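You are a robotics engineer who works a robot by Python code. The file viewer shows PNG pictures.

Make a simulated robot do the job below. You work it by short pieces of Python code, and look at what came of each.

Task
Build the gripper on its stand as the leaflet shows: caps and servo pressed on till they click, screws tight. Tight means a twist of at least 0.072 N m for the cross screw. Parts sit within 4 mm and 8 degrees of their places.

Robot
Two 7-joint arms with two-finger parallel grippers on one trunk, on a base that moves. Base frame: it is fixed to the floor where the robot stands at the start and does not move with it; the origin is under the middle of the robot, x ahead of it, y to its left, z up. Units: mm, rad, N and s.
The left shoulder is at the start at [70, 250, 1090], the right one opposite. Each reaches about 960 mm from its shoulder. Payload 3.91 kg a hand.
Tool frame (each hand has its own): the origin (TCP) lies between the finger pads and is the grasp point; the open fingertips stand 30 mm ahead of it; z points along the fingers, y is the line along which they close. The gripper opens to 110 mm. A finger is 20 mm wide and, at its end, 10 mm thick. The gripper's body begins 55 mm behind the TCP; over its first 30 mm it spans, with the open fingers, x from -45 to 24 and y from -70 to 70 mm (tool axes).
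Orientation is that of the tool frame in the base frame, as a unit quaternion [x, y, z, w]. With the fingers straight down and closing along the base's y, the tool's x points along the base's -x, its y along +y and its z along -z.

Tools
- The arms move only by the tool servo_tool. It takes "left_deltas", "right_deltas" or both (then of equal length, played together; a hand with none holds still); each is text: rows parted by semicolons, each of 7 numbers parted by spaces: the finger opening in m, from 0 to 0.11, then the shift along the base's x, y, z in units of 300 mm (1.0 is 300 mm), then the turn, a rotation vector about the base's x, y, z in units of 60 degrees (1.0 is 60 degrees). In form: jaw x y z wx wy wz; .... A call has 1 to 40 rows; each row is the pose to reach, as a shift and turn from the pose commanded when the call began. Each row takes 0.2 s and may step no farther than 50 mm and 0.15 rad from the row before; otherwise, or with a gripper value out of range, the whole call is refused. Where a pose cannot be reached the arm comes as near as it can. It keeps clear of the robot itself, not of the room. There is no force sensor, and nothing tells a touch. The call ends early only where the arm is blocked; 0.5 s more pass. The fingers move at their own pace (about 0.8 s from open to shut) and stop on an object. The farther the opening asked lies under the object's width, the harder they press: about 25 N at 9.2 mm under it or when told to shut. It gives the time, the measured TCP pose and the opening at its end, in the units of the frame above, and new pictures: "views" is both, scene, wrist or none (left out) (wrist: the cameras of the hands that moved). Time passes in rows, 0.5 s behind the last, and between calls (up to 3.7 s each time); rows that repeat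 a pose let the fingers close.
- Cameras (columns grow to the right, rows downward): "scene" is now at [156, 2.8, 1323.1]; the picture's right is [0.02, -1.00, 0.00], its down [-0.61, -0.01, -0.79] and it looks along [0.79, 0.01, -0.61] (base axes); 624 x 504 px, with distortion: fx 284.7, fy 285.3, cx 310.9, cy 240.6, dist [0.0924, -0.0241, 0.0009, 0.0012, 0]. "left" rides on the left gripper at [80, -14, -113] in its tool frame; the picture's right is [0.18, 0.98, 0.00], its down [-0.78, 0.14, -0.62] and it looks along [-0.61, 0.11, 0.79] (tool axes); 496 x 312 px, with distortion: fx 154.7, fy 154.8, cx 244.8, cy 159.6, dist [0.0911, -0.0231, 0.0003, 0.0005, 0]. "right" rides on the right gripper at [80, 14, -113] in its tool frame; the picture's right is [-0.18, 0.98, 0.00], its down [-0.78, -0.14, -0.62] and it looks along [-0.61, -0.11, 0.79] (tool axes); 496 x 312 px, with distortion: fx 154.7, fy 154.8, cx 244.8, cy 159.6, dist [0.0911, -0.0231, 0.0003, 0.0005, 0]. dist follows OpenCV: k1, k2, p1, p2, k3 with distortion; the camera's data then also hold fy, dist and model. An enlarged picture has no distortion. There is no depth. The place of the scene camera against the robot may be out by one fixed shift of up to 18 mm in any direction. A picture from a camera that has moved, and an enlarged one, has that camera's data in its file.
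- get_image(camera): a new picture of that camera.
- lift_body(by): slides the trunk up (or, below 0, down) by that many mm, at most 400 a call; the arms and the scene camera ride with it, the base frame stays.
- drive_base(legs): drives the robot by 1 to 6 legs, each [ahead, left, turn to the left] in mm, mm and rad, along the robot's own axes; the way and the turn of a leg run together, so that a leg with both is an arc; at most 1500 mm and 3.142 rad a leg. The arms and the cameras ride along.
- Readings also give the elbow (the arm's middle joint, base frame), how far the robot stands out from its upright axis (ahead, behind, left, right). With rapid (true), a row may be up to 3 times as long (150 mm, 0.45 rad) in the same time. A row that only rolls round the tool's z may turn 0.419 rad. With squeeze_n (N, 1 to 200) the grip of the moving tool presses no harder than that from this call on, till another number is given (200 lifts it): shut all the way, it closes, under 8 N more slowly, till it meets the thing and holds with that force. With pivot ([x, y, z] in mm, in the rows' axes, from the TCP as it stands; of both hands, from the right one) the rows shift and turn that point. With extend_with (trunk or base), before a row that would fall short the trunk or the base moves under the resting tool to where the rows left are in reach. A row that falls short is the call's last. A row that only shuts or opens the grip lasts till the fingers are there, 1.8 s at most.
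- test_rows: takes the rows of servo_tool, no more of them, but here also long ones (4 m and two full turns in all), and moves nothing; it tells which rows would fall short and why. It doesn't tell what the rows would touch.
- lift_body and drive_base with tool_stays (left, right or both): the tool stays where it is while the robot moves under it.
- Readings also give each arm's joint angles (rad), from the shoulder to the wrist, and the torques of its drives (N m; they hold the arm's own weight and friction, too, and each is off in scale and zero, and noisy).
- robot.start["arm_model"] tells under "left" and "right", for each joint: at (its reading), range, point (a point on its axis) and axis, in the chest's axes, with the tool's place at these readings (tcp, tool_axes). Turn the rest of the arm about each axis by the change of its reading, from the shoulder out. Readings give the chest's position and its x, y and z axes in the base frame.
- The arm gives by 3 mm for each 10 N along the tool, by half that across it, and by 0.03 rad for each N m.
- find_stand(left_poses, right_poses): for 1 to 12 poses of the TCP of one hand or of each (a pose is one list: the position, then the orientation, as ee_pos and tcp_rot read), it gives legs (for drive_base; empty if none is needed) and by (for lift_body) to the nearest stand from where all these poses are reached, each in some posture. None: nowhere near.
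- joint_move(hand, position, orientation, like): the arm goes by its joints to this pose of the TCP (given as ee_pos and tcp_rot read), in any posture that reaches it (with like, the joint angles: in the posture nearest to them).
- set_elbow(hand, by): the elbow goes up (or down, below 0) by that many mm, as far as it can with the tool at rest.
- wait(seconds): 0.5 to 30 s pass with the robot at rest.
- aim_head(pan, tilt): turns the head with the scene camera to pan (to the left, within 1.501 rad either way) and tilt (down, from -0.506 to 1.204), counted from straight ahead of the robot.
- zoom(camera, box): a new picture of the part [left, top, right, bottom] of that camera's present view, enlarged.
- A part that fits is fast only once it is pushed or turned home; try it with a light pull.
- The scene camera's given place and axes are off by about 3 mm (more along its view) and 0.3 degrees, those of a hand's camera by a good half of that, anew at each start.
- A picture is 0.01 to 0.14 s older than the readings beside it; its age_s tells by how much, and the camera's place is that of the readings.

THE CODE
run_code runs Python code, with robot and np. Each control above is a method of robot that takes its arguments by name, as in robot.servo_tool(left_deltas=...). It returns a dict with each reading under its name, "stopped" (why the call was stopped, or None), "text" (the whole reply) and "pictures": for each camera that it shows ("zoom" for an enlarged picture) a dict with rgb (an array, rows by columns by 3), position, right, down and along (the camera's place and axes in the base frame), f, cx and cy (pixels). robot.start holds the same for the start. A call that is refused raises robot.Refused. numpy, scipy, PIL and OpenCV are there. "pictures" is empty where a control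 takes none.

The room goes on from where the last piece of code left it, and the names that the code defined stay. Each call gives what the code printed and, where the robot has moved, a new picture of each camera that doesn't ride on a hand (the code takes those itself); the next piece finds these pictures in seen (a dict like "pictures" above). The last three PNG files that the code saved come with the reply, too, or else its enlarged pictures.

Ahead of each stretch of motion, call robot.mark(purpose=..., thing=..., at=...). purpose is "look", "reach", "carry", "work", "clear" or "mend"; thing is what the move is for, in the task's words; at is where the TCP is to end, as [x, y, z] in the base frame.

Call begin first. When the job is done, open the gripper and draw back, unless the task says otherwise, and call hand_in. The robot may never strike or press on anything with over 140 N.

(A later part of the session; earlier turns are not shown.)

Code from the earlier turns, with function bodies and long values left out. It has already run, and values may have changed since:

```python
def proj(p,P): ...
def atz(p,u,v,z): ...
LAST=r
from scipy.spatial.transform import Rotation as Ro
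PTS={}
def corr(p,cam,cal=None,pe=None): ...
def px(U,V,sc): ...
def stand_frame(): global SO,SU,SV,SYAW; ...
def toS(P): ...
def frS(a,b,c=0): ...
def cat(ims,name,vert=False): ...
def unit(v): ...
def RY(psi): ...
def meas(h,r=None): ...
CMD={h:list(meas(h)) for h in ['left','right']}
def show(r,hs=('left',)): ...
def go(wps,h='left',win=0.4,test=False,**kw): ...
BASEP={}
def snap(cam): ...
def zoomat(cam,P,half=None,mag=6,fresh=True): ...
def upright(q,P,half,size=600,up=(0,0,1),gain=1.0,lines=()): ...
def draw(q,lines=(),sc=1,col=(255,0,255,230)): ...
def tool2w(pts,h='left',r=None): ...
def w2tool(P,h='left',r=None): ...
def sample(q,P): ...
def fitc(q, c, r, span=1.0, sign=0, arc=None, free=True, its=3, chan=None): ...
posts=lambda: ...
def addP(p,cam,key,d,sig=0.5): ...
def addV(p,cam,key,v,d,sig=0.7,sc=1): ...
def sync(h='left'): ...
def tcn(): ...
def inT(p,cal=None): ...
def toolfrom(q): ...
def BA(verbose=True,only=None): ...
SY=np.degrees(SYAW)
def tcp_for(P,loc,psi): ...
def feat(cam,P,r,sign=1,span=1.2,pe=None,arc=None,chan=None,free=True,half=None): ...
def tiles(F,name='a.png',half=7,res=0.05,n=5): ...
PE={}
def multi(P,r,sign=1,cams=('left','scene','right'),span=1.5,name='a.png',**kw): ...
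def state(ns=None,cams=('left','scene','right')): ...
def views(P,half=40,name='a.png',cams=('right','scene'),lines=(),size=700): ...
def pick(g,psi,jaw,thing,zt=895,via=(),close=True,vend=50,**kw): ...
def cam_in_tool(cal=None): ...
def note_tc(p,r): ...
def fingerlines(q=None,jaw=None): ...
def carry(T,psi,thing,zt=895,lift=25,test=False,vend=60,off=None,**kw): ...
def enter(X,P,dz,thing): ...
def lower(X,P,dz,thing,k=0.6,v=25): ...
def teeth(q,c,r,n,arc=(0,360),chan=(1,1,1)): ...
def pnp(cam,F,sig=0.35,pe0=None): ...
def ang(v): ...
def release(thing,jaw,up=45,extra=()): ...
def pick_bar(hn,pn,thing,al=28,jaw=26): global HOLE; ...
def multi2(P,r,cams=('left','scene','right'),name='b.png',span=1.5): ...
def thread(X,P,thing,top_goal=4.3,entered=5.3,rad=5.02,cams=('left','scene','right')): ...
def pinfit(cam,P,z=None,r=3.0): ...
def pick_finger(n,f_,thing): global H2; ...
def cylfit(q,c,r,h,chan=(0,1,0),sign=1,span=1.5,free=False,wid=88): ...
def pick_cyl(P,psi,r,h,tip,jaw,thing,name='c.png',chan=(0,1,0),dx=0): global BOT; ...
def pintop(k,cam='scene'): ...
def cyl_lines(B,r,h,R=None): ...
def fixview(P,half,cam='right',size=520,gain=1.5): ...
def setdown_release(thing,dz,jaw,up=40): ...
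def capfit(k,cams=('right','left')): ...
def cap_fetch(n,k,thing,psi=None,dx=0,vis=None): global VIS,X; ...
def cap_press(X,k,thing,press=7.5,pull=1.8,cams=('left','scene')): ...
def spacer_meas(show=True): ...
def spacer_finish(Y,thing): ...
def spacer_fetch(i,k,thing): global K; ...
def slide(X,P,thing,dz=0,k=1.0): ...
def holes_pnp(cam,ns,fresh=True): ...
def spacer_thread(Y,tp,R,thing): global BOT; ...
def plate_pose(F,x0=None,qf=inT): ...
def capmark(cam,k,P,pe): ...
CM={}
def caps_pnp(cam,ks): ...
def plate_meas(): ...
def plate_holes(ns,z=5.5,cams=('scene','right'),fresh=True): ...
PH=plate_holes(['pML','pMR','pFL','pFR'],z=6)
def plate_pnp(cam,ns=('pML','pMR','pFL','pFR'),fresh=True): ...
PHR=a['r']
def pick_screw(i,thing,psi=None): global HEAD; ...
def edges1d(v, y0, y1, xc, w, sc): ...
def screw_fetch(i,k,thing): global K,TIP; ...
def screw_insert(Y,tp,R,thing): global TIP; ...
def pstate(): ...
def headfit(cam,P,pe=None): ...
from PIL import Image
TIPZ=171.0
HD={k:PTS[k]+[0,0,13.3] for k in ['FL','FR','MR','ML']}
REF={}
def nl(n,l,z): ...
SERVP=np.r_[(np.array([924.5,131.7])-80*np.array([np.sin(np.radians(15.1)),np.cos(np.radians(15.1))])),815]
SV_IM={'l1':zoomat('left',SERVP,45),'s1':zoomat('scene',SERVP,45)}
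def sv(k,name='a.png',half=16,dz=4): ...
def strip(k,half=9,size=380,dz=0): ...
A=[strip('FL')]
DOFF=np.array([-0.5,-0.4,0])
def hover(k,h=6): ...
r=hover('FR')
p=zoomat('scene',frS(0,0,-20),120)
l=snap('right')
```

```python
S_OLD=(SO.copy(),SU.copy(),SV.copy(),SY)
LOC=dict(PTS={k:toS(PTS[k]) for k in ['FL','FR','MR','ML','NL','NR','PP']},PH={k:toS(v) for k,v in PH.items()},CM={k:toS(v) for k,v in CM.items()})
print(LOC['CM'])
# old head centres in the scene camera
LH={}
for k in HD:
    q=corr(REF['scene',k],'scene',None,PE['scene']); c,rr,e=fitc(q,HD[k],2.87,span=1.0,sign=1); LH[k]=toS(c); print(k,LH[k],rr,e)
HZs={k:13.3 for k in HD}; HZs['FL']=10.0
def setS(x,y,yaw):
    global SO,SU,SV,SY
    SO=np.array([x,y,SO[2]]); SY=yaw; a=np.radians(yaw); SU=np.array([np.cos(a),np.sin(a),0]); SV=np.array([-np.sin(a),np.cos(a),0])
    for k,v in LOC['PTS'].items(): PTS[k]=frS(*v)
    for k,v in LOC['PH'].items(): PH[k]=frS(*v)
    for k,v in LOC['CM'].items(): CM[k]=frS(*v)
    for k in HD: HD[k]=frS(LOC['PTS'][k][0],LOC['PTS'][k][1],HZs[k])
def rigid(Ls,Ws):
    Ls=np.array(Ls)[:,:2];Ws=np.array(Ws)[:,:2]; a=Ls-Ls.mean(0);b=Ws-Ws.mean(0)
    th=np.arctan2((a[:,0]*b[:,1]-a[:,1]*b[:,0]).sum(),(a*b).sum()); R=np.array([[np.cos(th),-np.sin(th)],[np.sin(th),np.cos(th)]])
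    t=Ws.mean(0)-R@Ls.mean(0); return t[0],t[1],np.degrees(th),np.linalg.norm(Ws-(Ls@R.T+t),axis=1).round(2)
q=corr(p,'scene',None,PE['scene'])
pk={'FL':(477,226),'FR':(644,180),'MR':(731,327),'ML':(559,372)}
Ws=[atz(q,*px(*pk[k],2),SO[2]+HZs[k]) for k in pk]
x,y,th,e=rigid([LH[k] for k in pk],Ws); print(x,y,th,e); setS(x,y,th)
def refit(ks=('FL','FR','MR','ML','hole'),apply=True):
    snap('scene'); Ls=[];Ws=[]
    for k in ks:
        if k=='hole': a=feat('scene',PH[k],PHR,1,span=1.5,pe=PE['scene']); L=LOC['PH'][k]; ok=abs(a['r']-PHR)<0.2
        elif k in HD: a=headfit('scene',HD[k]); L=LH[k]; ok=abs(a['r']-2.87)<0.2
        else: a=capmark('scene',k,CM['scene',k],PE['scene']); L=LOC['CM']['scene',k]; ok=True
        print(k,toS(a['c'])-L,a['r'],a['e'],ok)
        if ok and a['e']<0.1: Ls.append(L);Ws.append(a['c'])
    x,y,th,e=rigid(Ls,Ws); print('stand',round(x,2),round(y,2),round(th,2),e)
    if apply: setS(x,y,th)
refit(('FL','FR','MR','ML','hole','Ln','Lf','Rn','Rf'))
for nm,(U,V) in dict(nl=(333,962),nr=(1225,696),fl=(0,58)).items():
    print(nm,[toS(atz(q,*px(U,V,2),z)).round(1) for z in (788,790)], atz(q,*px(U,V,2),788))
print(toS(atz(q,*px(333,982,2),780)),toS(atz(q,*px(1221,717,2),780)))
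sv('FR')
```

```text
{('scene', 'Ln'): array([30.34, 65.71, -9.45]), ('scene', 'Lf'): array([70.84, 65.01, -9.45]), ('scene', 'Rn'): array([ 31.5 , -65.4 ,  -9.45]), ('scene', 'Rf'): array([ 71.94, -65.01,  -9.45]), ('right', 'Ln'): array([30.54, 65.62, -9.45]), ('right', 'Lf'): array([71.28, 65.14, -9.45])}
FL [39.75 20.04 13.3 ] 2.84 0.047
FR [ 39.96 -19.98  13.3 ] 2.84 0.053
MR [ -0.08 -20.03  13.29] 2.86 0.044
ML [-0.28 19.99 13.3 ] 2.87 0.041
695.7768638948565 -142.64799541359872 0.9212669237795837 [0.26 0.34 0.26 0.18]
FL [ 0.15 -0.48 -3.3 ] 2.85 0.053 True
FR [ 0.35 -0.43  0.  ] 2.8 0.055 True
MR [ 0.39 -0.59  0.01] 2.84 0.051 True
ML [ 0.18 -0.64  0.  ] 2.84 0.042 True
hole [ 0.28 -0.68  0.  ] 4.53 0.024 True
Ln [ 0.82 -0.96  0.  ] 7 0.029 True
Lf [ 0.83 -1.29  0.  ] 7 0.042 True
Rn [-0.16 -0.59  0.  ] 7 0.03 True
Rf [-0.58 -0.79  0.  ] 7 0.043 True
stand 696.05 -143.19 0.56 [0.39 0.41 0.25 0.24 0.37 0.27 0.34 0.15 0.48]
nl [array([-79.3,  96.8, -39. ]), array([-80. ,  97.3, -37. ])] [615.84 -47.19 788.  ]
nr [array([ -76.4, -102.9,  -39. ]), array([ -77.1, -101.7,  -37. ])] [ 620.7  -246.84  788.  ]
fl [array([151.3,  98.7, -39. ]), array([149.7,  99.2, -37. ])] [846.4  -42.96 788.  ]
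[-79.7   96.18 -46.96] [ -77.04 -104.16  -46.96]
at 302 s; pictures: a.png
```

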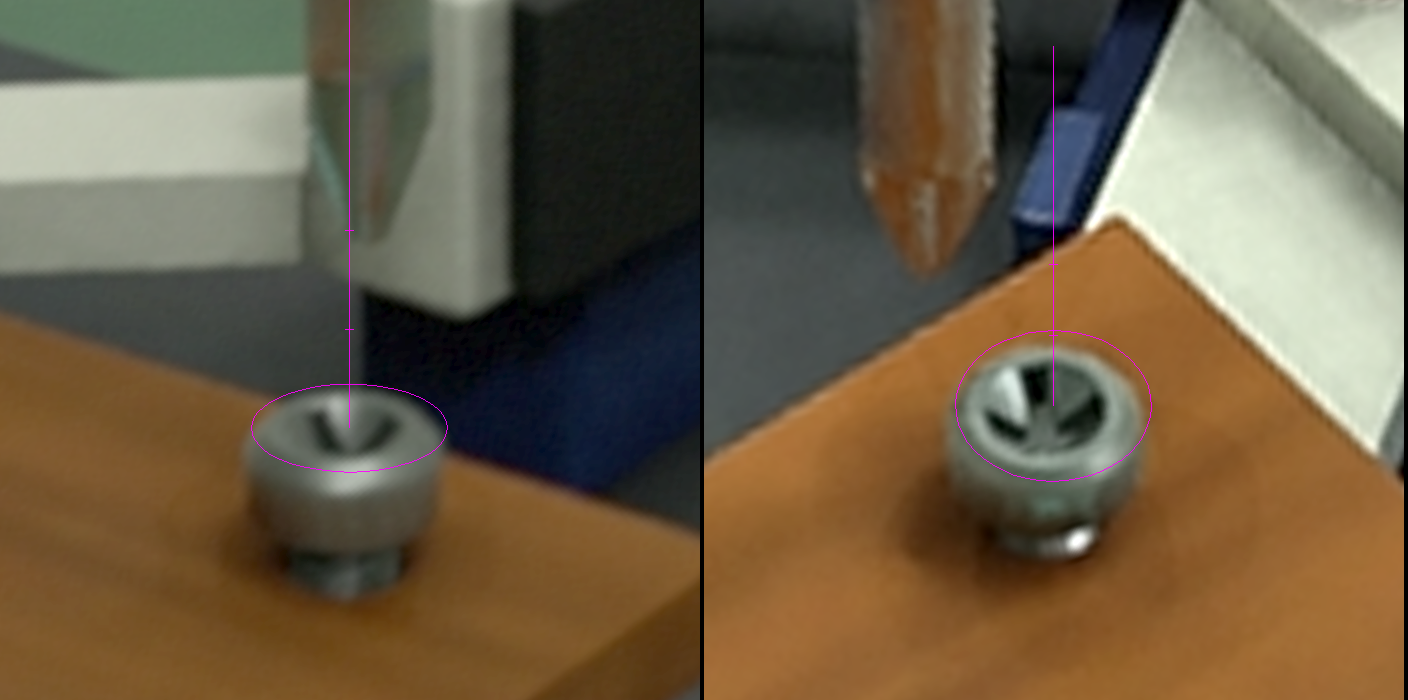

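```python
refit()
s=corr(snap('scene'),'scene',None,PE['scene'])
print('yellow cube',atz(s,581,402,812),'red disc',atz(s,531,337,805),'white',atz(s,556,372,812))
def RT(psi,tau): return RY(psi)@Ro.from_euler('x',-tau,degrees=True).as_matrix()
Rr=RT(-45,35); print(Rr)
if Rr[2,1]<0: 
    def RT(psi,tau): return RY(psi)@Ro.from_euler('x',tau,degrees=True).as_matrix()
    Rr=RT(-45,35); print(Rr)
b=snap('right'); pR,RR=CMD['right']
def simcam(p,R):
    q=dict(b); M=R@RR.T
    q['position']=p+M@(np.array(b['position'])-pR)
    for k in ('right','down','along'): q[k]=M@np.array(b[k])
    return q
for psi,tau in [(-45,35),(-35,30),(-35,35),(-30,30)]:
    Rr=RT(psi,tau); zc=788+30*np.cos(np.radians(tau))+10*np.sin(np.radians(tau)); pc=np.r_[frS(-55,-80)[:2],zc]
    q=simcam(pc,Rr); print(psi,tau,'cam',toS(q['position']).round(0))
    for k in ['FR','MR','ML']:
        d=HD[k]-q['position']; print('  ',k,proj(q,np.array([HD[k],HD[k]+[0,0,15]])).round(0).tolist(),'az %.0f el %.0f'%(np.degrees(np.arctan2(d[1],d[0])),np.degrees(np.arcsin(d[2]/np.linalg.norm(d)))))
    B=np.array([[x,y,z] for x in (-45,24) for (y,z) in ((70,-55),(-70,-55),(95,-100),(-95,-100))])
    print([tuple(toS(pc+Rr@v).round(0).tolist()) for v in B])
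```

```text
FL [-0.15  0.31 -3.3 ] 2.82 0.052 True
FR [0.2  0.41 0.  ] 2.82 0.054 True
MR [ 0.29 -0.09  0.01] 2.86 0.029 True
ML [-0.14 -0.17  0.  ] 2.85 0.051 True
hole [ 0.14 -0.34  0.  ] 4.53 0.022 True
stand 696.08 -143.25 1.12 [0.02 0.09 0.07 0.1  0.1 ]
yellow cube [ 535.53 -403.89  812.  ] red disc [ 656.69 -434.84  805.  ] white [ 585.07 -410.55  812.  ]
[[-0.71  0.58  0.41]
 [ 0.71  0.58  0.41]
 [ 0.    0.57 -0.82]]
-45 35 cam [-148.  -59.   92.]
   FR [[339.0, 132.0], [354.0, 136.0]] az 13 el -22
   MR [[326.0, 119.0], [343.0, 123.0]] az 16 el -27
   ML [[352.0, 75.0], [372.0, 76.0]] az 29 el -25
[(-5.0, -95.0, 77.0), (-88.0, -174.0, -4.0), (-9.0, -98.0, 128.0), (-121.0, -206.0, 19.0), (-53.0, -45.0, 77.0), (-136.0, -124.0, -4.0), (-57.0, -49.0, 128.0), (-169.0, -156.0, 19.0)]
-35 30 cam [-145.  -68.   97.]
   FR [[339.0, 152.0], [353.0, 158.0]] az 16 el -24
   MR [[329.0, 135.0], [344.0, 141.0]] az 20 el -29
   ML [[359.0, 99.0], [378.0, 102.0]] az 32 el -26
[(1.0, -80.0, 75.0), (-71.0, -178.0, 5.0), (0.0, -80.0, 126.0), (-97.0, -213.0, 31.0), (-55.0, -39.0, 75.0), (-126.0, -137.0, 5.0), (-55.0, -40.0, 126.0), (-152.0, -173.0, 31.0)]
-35 35 cam [-151.  -76.   92.]
   FR [[333.0, 148.0], [347.0, 153.0]] az 17 el -22
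   MR [[324.0, 133.0], [339.0, 137.0]] az 21 el -26
   ML [[349.0, 97.0], [368.0, 99.0]] az 34 el -24
[(-3.0, -86.0, 77.0), (-71.0, -178.0, -4.0), (-7.0, -90.0, 128.0), (-98.0, -216.0, 19.0), (-59.0, -45.0, 77.0), (-127.0, -138.0, -4.0), (-62.0, -49.0, 128.0), (-154.0, -175.0, 19.0)]
-30 30 cam [-146.  -76.   97.]
   FR [[336.0, 160.0], [349.0, 166.0]] az 18 el -23
   MR [[327.0, 142.0], [342.0, 148.0]] az 22 el -28
   ML [[356.0, 109.0], [374.0, 113.0]] az 35 el -26
[(1.0, -75.0, 75.0), (-62.0, -179.0, 5.0), (0.0, -76.0, 126.0), (-85.0, -216.0, 31.0), (-58.0, -39.0, 75.0), (-121.0, -143.0, 5.0), (-59.0, -40.0, 126.0), (-144.0, -181.0, 31.0)]
at 302 s; pictures: 2023_zoom.png, 2024_zoom.png, 2025_zoom.png
```

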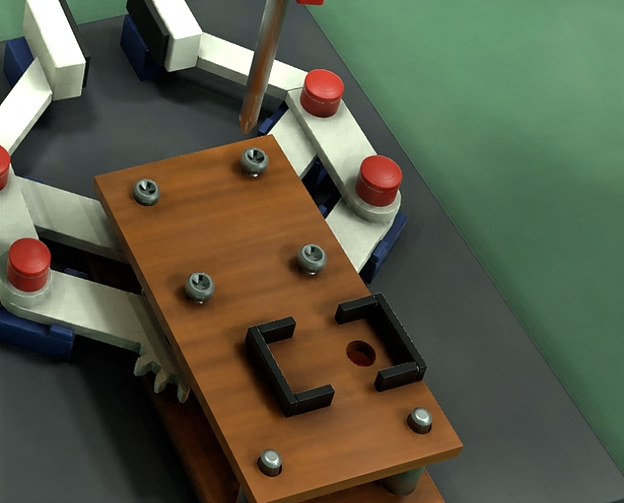

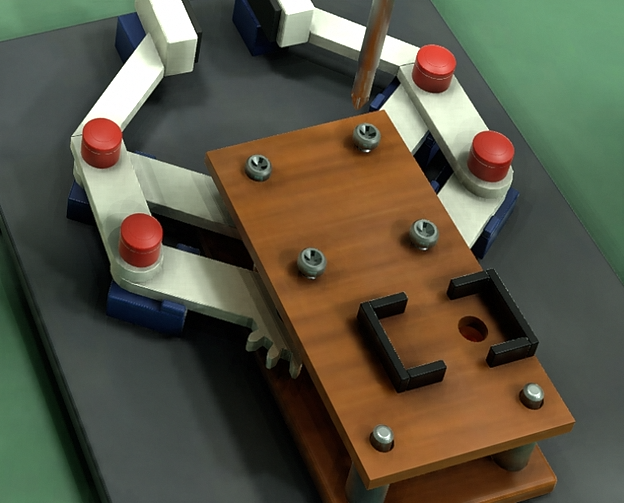

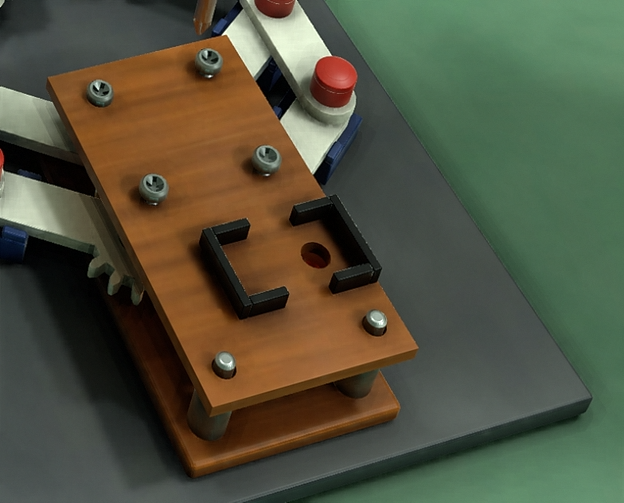

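```python
R_PARK=[CMD['right'][0].copy(),CMD['right'][1].copy()]
tau=35; Rr=RT(-38,tau); zc=788+30*np.cos(np.radians(tau))+10*np.sin(np.radians(tau)); pc=np.r_[frS(-55,-81)[:2],zc]
fw=unit(np.r_[Rr[:2,2],0]); pp=pc+1.7*fw-[0,0,6.3]
wp=[dict(p=pc-fw*18+[0,0,45],R=Rr,jaw=0,v=130,w=0.5),dict(p=pc+[0,0,6],v=70),dict(p=pp,v=15,hold=0.2)]
go(wp,h='right',test=True)
robot.mark(purpose='reach',thing='stand: hold its base down while the screws are driven',at=pc.tolist())
r=go(wp,h='right')
l=snap('right');Image.fromarray(l['rgb']).resize((992,624)).save('b.png')
p=zoomat('scene',frS(-40,-60,0),110); Image.fromarray(p['rgb']).save('c.png')
sv('FR')
```

```text
17 rows every row is in reach
right t 305.3 p [ 640.4 -224.9  821.2] yaw -37.73 tz [359.12 457.33] err [-3.32 -0.93  9.19] [  4.45 -10.02   4.8 ] jaw 0.0 q [1.117, 1.306, -1.424, 2.248, -1.684, 0.817, -1.864] tq [3.63, 3.02, 1.81, -1.33, -0.56, 0.92, -0.19]
at 305 s; pictures: scene, b.png, c.png, a.png
```

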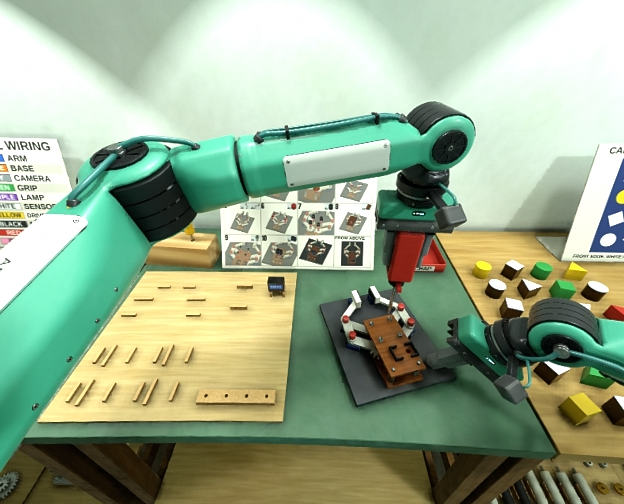

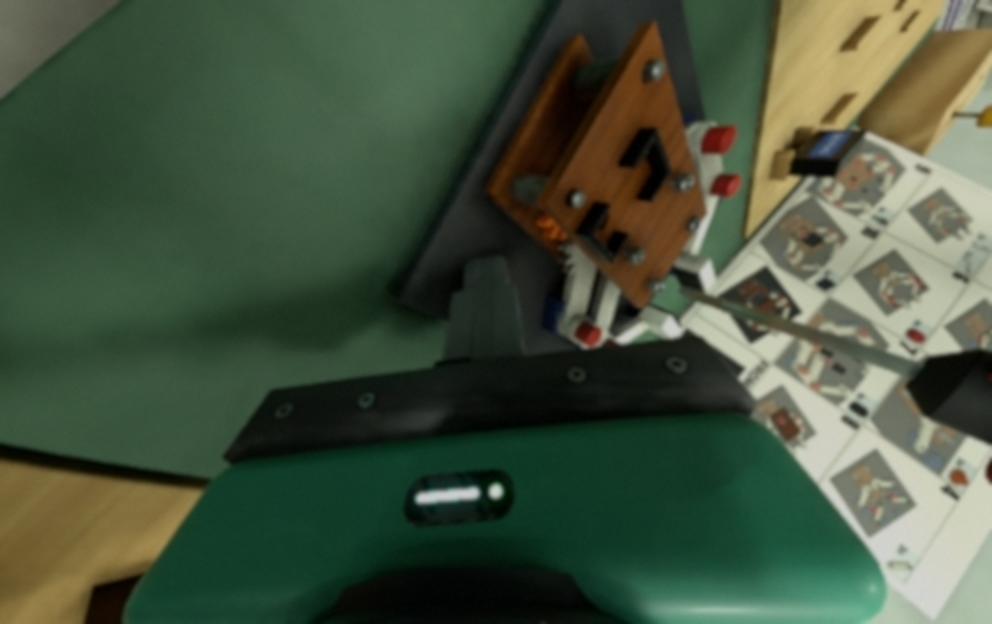

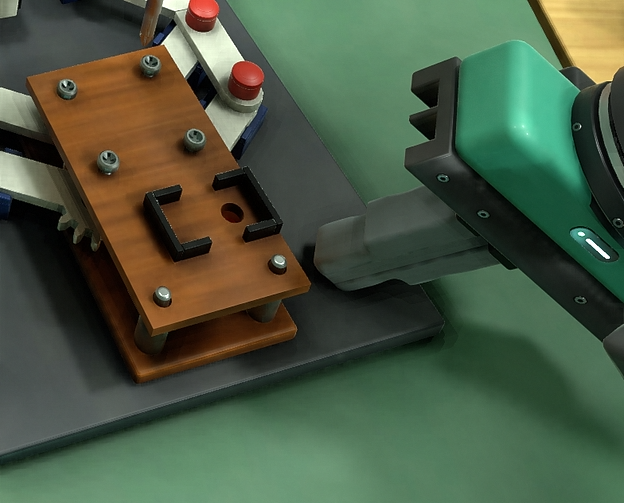

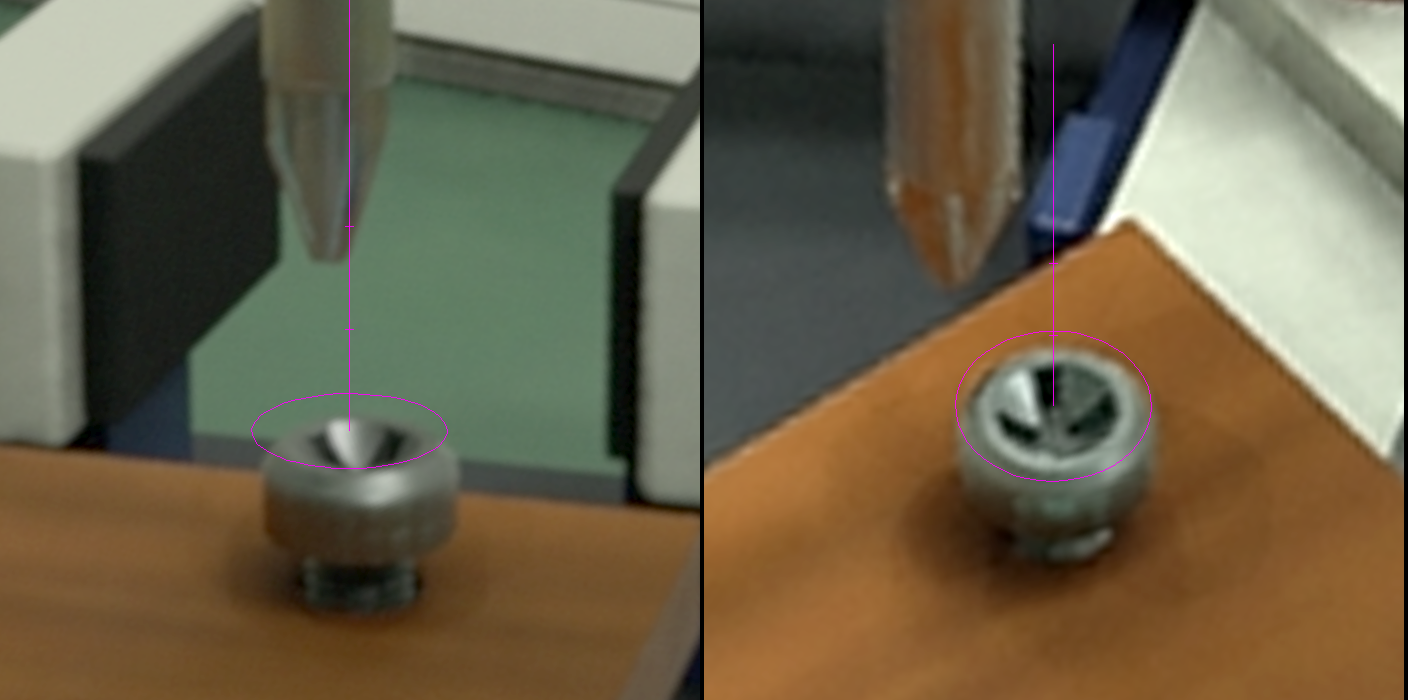

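```python
def solve2(k,dr,ds,half=16,size=700):
    # dr, ds: pixel offset (target minus tip), right and scene view
    A=[]
    for c in ('right','scene'):
        q=corr(BASEP[c],c,None,PE[c]); d=unit(HD[k]-q['position']); A.append(unit(np.cross(d,[0,0,1]))[:2])
    return np.r_[np.linalg.solve(np.array(A),np.array([dr,ds])*half*2/size),0]
d=solve2('FR',32,106); print(d, CMD['left'][0]+d-HD['FR'])
robot.mark(purpose='carry',thing='power screwdriver to the far right screw',at=(CMD['left'][0]+d+[0,0,-3]).tolist())
r=go([dict(d=d+[0,0,-3],v=20)])
sv('FR')
```

```text
[-4.37 -2.78  0.  ] [ -0.65  -1.39 177.  ]
left t 307.2 p [ 735.5 -163.4 1013.5] yaw -19.70 tz [3.   5.57] err [-0.38  0.42 -0.76] [ 5.57 -3.   -0.44] jaw 41.7 q [1.745, -0.07, -1.484, 1.358, 1.723, -1.682, 1.358] tq [20.01, 1.69, 8.79, -0.68, -0.24, -0.15, -0.02]
at 307 s; pictures: scene, a.png
```

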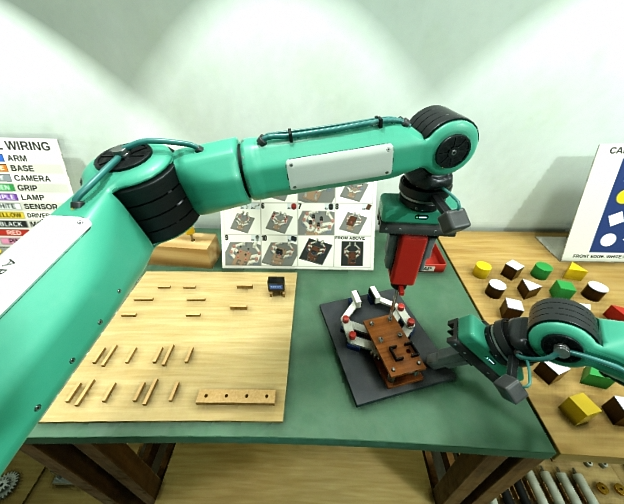

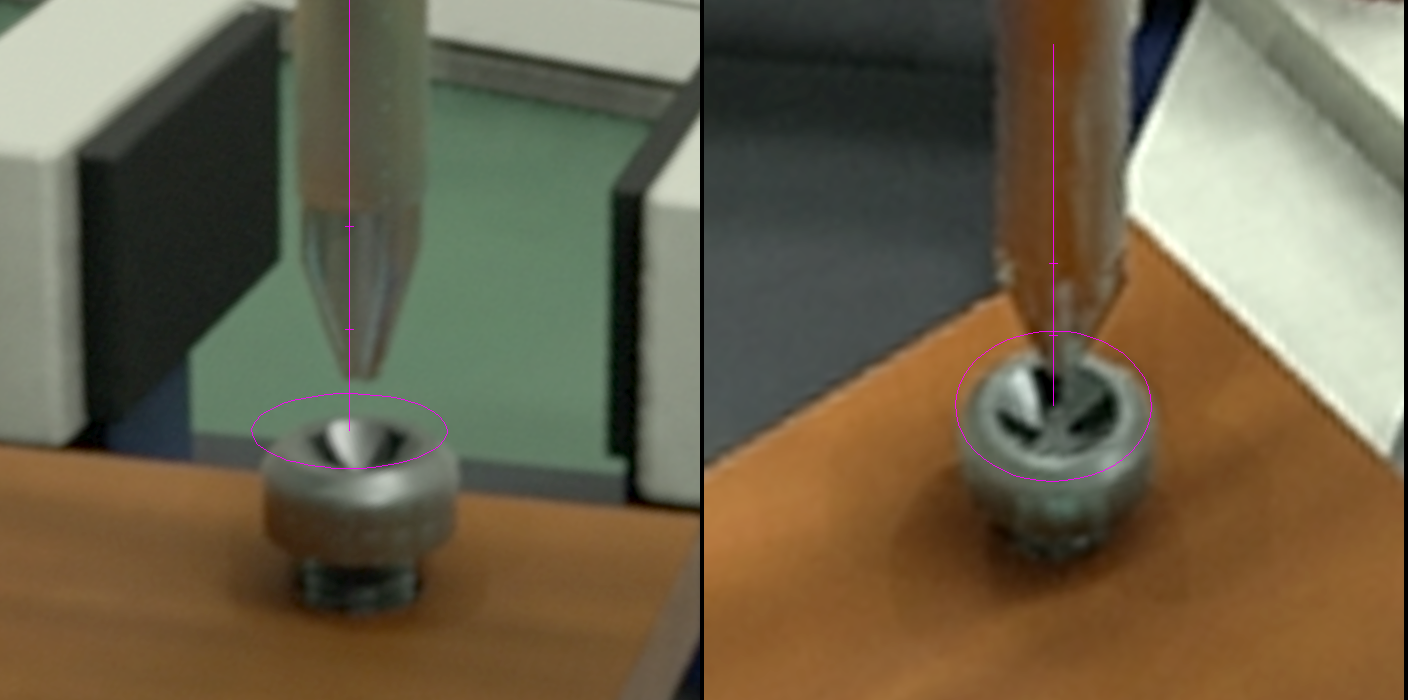

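```python
def drive(k,name,d=(0,0,0)):
    z0=SO[2]+13.3+TIPZ; c=CMD['left'][0]+np.array(d,float)
    robot.mark(purpose='work',thing=name,at=[float(c[0]),float(c[1]),float(z0-8)])
    r=go([dict(p=np.r_[c[:2],z0],v=15),dict(p=np.r_[c[:2],z0-9],v=12),dict(p=np.r_[c[:2],z0-12],t=2.0)])
    n=0
    for i in range(12):
        if r['left_joint torques'][6]<-0.45: n+=1
        if n>=1 or r['stopped']: break
        r=robot.wait(seconds=0.5); show(r)
    return r,n
r,n=drive('FR','far right screw')
A0=strip('FR'); cat(A0,'a.png')
print(n); refit(('FL','MR','ML','hole'),apply=False)
```

```text
left t 310.6 p [ 735.8 -164.3 1005.5] yaw -19.58 tz [3.33 7.55] err [-0.08 -0.48  6.24] [ 7.54 -3.34  1.53] jaw 41.7 q [1.733, -0.07, -1.492, 1.358, 1.71, -1.676, 1.36] tq [15.58, 0.46, 5.27, 0.6, -0.17, 0.25, -0.14]  
left t 311.2 p [ 735.9 -163.4 1004. ] yaw -19.58 tz [3.33 7.55] err [0.02 0.42 4.74] [ 7.54 -3.34  1.53] jaw 41.7 q [1.731, -0.07, -1.492, 1.36, 1.71, -1.676, 1.36] tq [15.61, 0.98, 5.72, 0.3, -0.25, 0.34, -0.07]  
left t 311.7 p [ 736.2 -163.1 1003.1] yaw -19.56 tz [2.99 5.57] err [0.32 0.72 3.84] [ 5.57 -2.99  1.87] jaw 41.7 q [1.73, -0.07, -1.492, 1.36, 1.71, -1.674, 1.361] tq [16.81, 1.36, 6.51, 0.75, -0.2, 0.14, -0.13]  
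left t 312.3 p [ 736.2 -163.  1003.1] yaw -18.76 tz [3.28 7.56] err [0.32 0.82 3.84] [ 7.54 -3.34 16.  ] jaw 41.7 q [1.73, -0.07, -1.494, 1.361, 1.71, -1.672, 1.374] tq [17.37, 0.64, 6.58, 0.59, -0.08, 0.02, -0.59]  
1
FL [-0.03 -0.   -3.3 ] 2.81 0.054 True
MR [ 0.06 -0.01  0.01] 2.87 0.032 True
ML [ 0.   -0.13  0.  ] 2.83 0.051 True
hole [-0.09  0.05  0.  ] 4.53 0.025 True
stand 696.07 -143.27 1.1 [0.04 0.08 0.11 0.09]
at 312 s; pictures: scene, a.png
```

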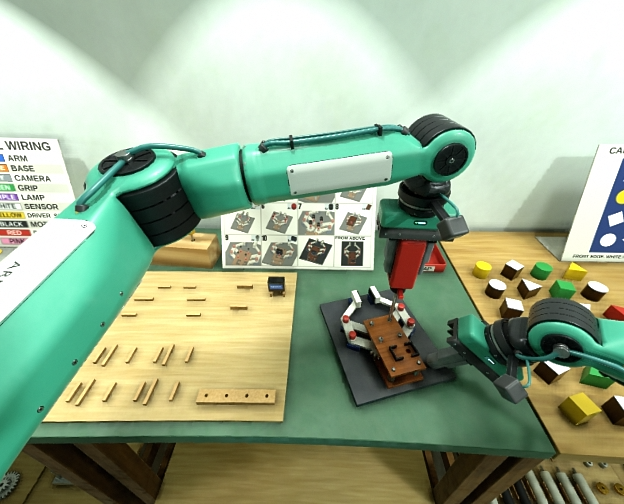

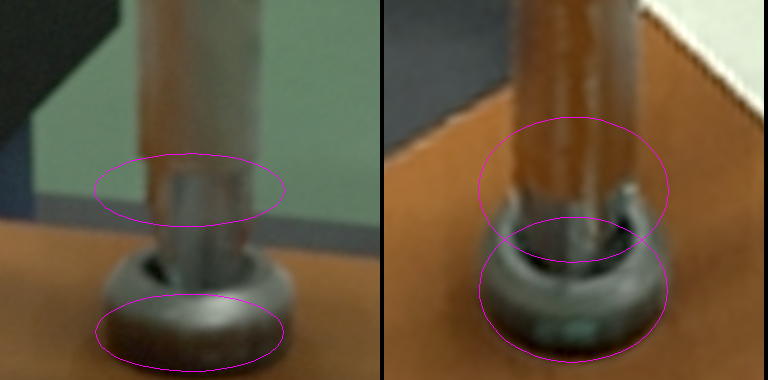

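```python
HZs['FR']=10.0; setS(SO[0],SO[1],SY)
DOFF=np.array([-0.6,-1.0,0])
def hover(k,h=4,name=''):
    c=HD[k]+DOFF+[0,0,TIPZ+h]; p0=CMD['left'][0]
    robot.mark(purpose='carry',thing='power screwdriver to the '+name,at=c.tolist())
    zt=HD[k][2]+TIPZ+10
    return go([dict(p=np.r_[p0[:2],zt],v=60),dict(p=np.r_[c[:2],zt],v=80),dict(p=c,v=25)])
r=hover('MR',name='middle right screw')
refit(('FL','FR','ML','hole'))
sv('MR','a.png'); cat(strip('FR')+strip('FL'),'b.png')
```

```text
left t 314.3 p [ 694.4 -164.9 1014.8] yaw -19.70 tz [3.   5.57] err [-1.54 -0.56 -0.46] [ 5.57 -3.   -0.44] jaw 41.7 q [1.759, -0.086, -1.473, 1.438, 1.744, -1.677, 1.459] tq [19.24, 1.34, 9.27, -0.63, -0.23, -0.4, -0.14]  
FL [-0.06  0.01 -3.3 ] 2.81 0.052 True
FR [ 0.07  0.08 -3.3 ] 2.83 0.062 True
ML [-0.01 -0.12  0.  ] 2.85 0.045 True
hole [-0.1   0.07  0.  ] 4.54 0.02 True
stand 696.06 -143.25 1.14 [0.03 0.11 0.13 0.11]
at 314 s; pictures: scene, a.png, b.png
```

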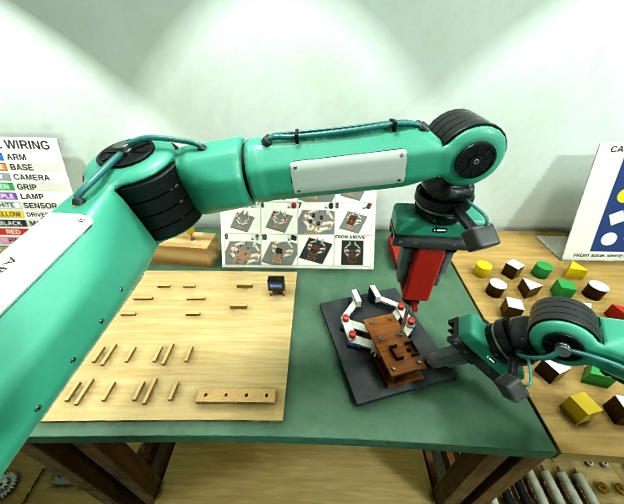

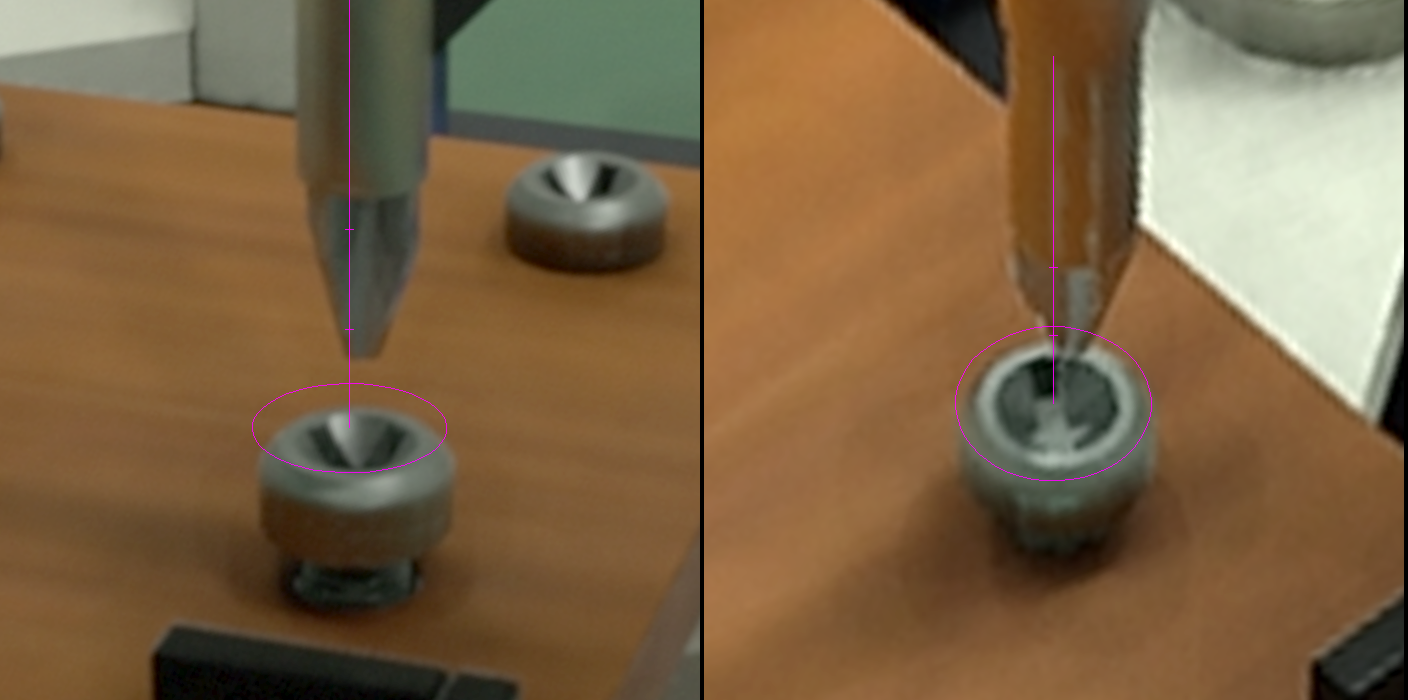

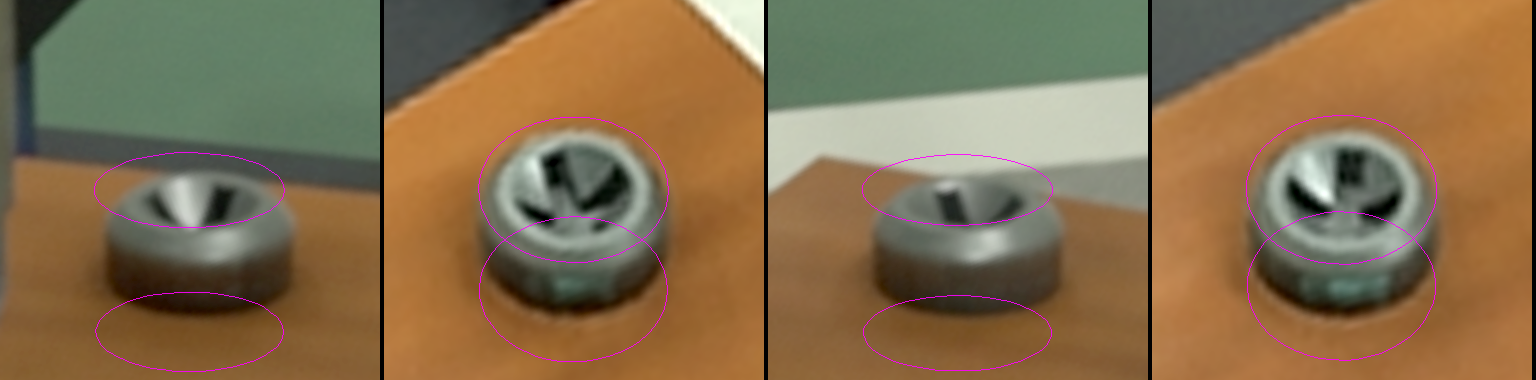

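```python
d=solve2('MR',-7,-16); print(d)
r,n=drive('MR','middle right screw',d)
A0=strip('MR'); cat(A0,'a.png')
print(n); refit(('FL','FR','ML','hole'),apply=False)
```

```text
[0.51 0.52 0.  ]
left t 318.0 p [ 695.1 -163.2 1004.9] yaw -19.58 tz [-5.57  2.99] err [-1.36  0.62  5.64] [3.   5.57 1.53] jaw 41.7 q [1.74, -0.084, -1.48, 1.44, 1.733, -1.67, 1.456] tq [15.72, 0.78, 5.32, 0.08, -1.01, -0.12, -0.06]  
left t 318.6 p [ 697.9 -165.  1003.9] yaw -19.58 tz [-5.57  2.99] err [ 1.44 -1.18  4.64] [3.   5.57 1.53] jaw 41.7 q [1.74, -0.084, -1.482, 1.44, 1.733, -1.669, 1.456] tq [14.97, 0.95, 5.45, 0.23, -0.82, -0.05, -0.15]  
left t 319.1 p [ 698.1 -164.6 1004. ] yaw -19.58 tz [-5.57  2.99] err [ 1.64 -0.78  4.74] [3.   5.57 1.53] jaw 41.7 q [1.74, -0.084, -1.482, 1.44, 1.731, -1.669, 1.456] tq [15.73, 1.46, 5.69, -0.03, -0.89, -0.09, -0.1]  
left t 319.7 p [ 698.1 -164.6 1003.6] yaw -19.58 tz [-5.57  2.99] err [ 1.64 -0.78  4.34] [3.   5.57 1.53] jaw 41.7 q [1.738, -0.084, -1.482, 1.44, 1.731, -1.669, 1.456] tq [16.88, 1.51, 6.01, 0.08, -0.8, -0.09, -0.14]  
left t 320.3 p [ 698.2 -164.6 1003.5] yaw -19.00 tz [-3.29  4.61] err [ 1.74 -0.78  4.24] [ 4.63  3.26 11.73] jaw 41.7 q [1.738, -0.082, -1.482, 1.44, 1.731, -1.667, 1.466] tq [16.8, 1.18, 5.94, 0.21, -0.7, -0.13, -0.52]  
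1
FL [ 0.01  0.06 -3.3 ] 2.82 0.06 True
FR [ 0.13  0.12 -3.3 ] 2.85 0.051 True
ML [ 0.06 -0.04  0.  ] 2.83 0.049 True
hole [-0.07  0.15  0.  ] 4.52 0.022 True
stand 696.09 -143.17 1.12 [0.03 0.12 0.12 0.12]
at 321 s; pictures: scene, a.png
```

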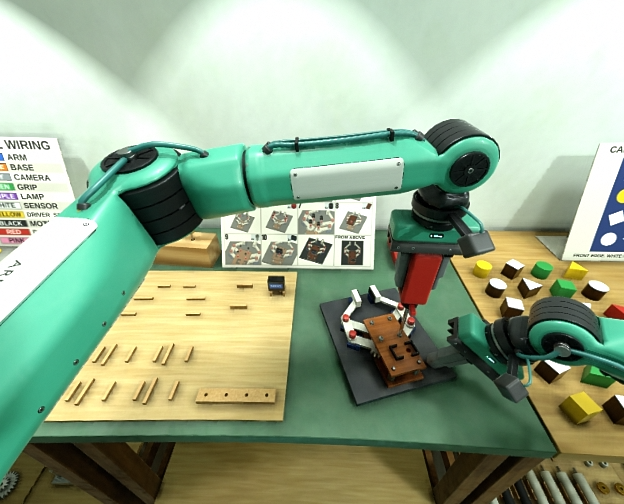

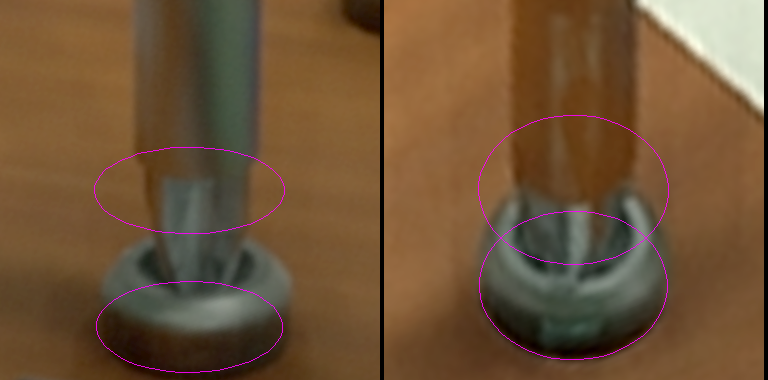

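```python
HZs['MR']=10.0; setS(SO[0],SO[1],SY)
DOFF=np.array([-0.2,-0.2,0])
r=hover('ML',name='middle left screw')
refit(('FL','FR','MR','hole'))
sv('ML','a.png'); cat(strip('MR'),'b.png')
```

```text
left t 322.4 p [ 696.2 -124.4 1014.8] yaw -19.70 tz [0.68 3.94] err [ 0.79 -0.86 -0.46] [ 3.94 -0.68 -0.44] jaw 41.7 q [1.754, 0.016, -1.466, 1.576, 1.752, -1.679, 1.496] tq [18.79, 0.92, 9.45, -0.24, -0.29, -0.1, -0.07]  
FL [-0.01  0.03 -3.3 ] 2.8 0.067 True
FR [ 0.11  0.06 -3.3 ] 2.84 0.041 True
MR [ 0.14 -0.01 -3.29] 2.88 0.023 True
hole [-0.06  0.14  0.  ] 4.52 0.027 True
stand 696.1 -143.19 1.12 [0.07 0.07 0.12 0.12]
at 322 s; pictures: scene, a.png, b.png
```

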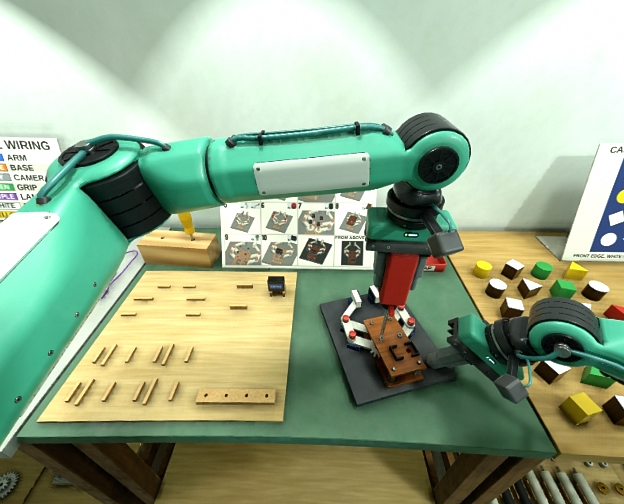

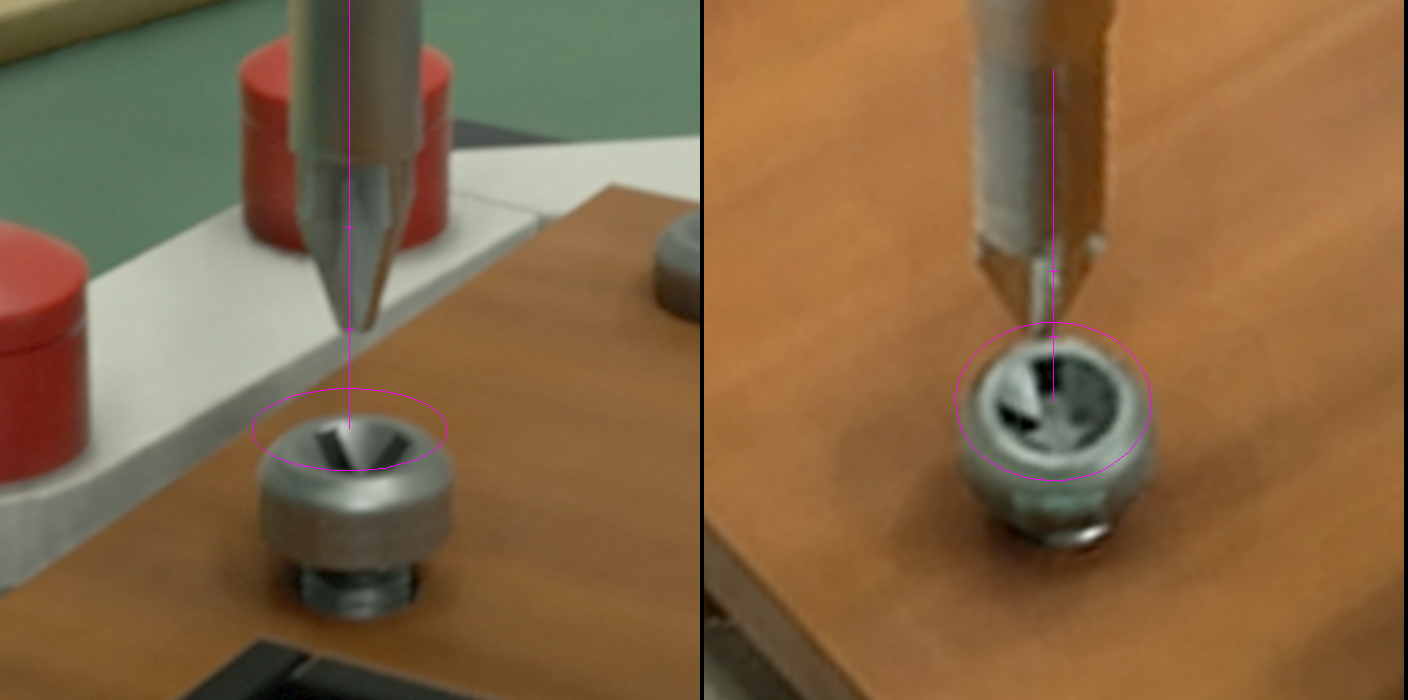

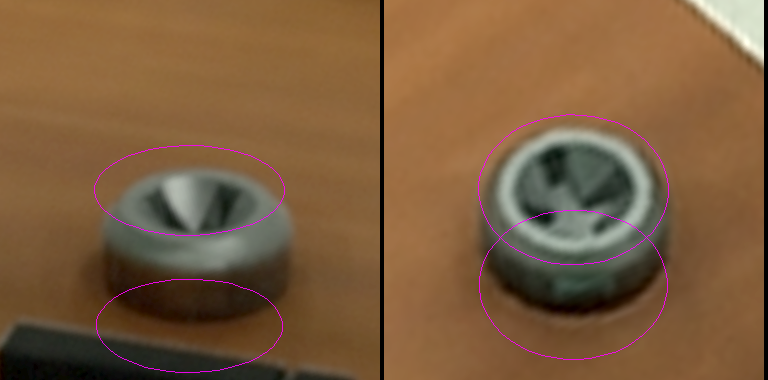

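```python
d=solve2('ML',1,16); print(d)
r,n=drive('ML','middle left screw',d)
A0=strip('ML'); cat(A0,'a.png')
print(n); refit(('FL','FR','MR','hole'),apply=False)
```

```text
[-0.63 -0.45  0.  ]
left t 326.2 p [ 694.8 -124.5 1004.5] yaw -19.70 tz [3.34 7.54] err [ 0.02 -0.51  5.24] [ 7.54 -3.34 -0.44] jaw 41.7 q [1.737, 0.012, -1.478, 1.58, 1.737, -1.67, 1.501] tq [15.79, 0.51, 5.57, 0.51, -0.46, 0.17, -0.13]  
left t 326.8 p [ 694.8 -124.6 1004. ] yaw -19.70 tz [5.31 7.2 ] err [ 0.02 -0.61  4.74] [ 7.2  -5.31 -0.44] jaw 41.7 q [1.737, 0.012, -1.478, 1.581, 1.737, -1.669, 1.501] tq [15.57, 0.87, 6.79, 0.01, -0.26, 0.28, -0.18]  
left t 327.3 p [ 694.3 -124.3 1003.9] yaw -19.34 tz [5.62 9.18] err [-0.48 -0.31  4.64] [ 9.17 -5.65  5.81] jaw 41.7 q [1.737, 0.012, -1.478, 1.581, 1.737, -1.669, 1.506] tq [16.44, 1.01, 6.45, 1.13, -0.25, 0.37, -0.3]  
left t 327.9 p [ 694.5 -124.3 1003.9] yaw -18.42 tz [0.96 5.92] err [-0.28 -0.31  4.64] [ 5.91 -1.03 21.92] jaw 41.7 q [1.737, 0.012, -1.48, 1.58, 1.737, -1.669, 1.518] tq [16.26, -0.03, 6.53, 0.74, -0.26, 0.19, -0.63]  
1
FL [-0.06  0.04 -3.3 ] 2.83 0.05 True
FR [ 0.71  0.72 -3.3 ] 2.16 0.071 False
MR [ 0.08 -0.04 -3.29] 2.88 0.028 True
hole [-0.12  0.11  0.  ] 4.52 0.026 True
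stand 696.07 -143.15 1.11 [0.04 0.14 0.1 ]
at 328 s; pictures: scene, a.png
```

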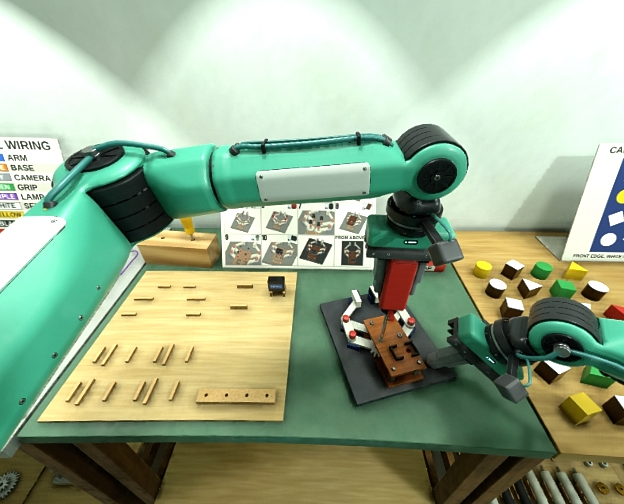

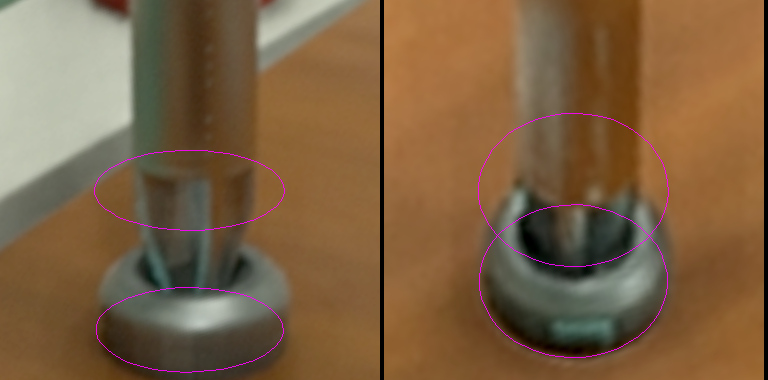

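```python
HZs['ML']=10.0; setS(SO[0],SO[1],SY)
SV_IM['l2']=zoomat('left',SERVP,40); SV_IM['r2']=zoomat('right',SERVP,40); SV_IM['s2']=zoomat('scene',SERVP,40)
ims=[draw(upright(corr(SV_IM[k],c),SERVP,40,500,gain=1.8)) for k,c in (('l2','left'),('r2','right'),('s2','scene'))]
cat(ims,'a.png')
b=snap('right'); pR,RR=meas('right')
for back,side,up in [(90,0,30),(110,0,35),(110,25,35),(120,40,35)]:
    p_=pc-fw*back+[0,0,up]-side*Rr[:,0]; q=simcam(p_,Rr)
    d=frS(-32,-10,10)-q['position']
    print(back,side,up,toS(p_).round(0),proj(q,np.array([frS(-32,-32,6),frS(-32,-32,40),frS(-32,10,6),frS(-22,-32,6)])).round(0).tolist(),'az %.0f el %.0f D %.0f'%(np.degrees(np.arctan2(d[1],d[0])),np.degrees(np.arcsin(d[2]/np.linalg.norm(d))),np.linalg.norm(d)))
```

```text
90 0 30 [-112. -151.   21.] [[329.0, 86.0], [361.0, 88.0], [352.0, 51.0], [332.0, 91.0]] az 38 el -28 D 246
110 0 35 [-124. -166.   26.] [[336.0, 80.0], [367.0, 81.0], [357.0, 47.0], [338.0, 85.0]] az 39 el -27 D 265
110 25 35 [-105. -182.   26.] [[340.0, 56.0], [375.0, 54.0], [364.0, 19.0], [342.0, 63.0]] az 45 el -27 D 262
120 40 35 [-100. -199.   26.] [[349.0, 37.0], [386.0, 32.0], [373.0, -1.0], [351.0, 45.0]] az 49 el -26 D 269
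at 328 s; pictures: a.png
```

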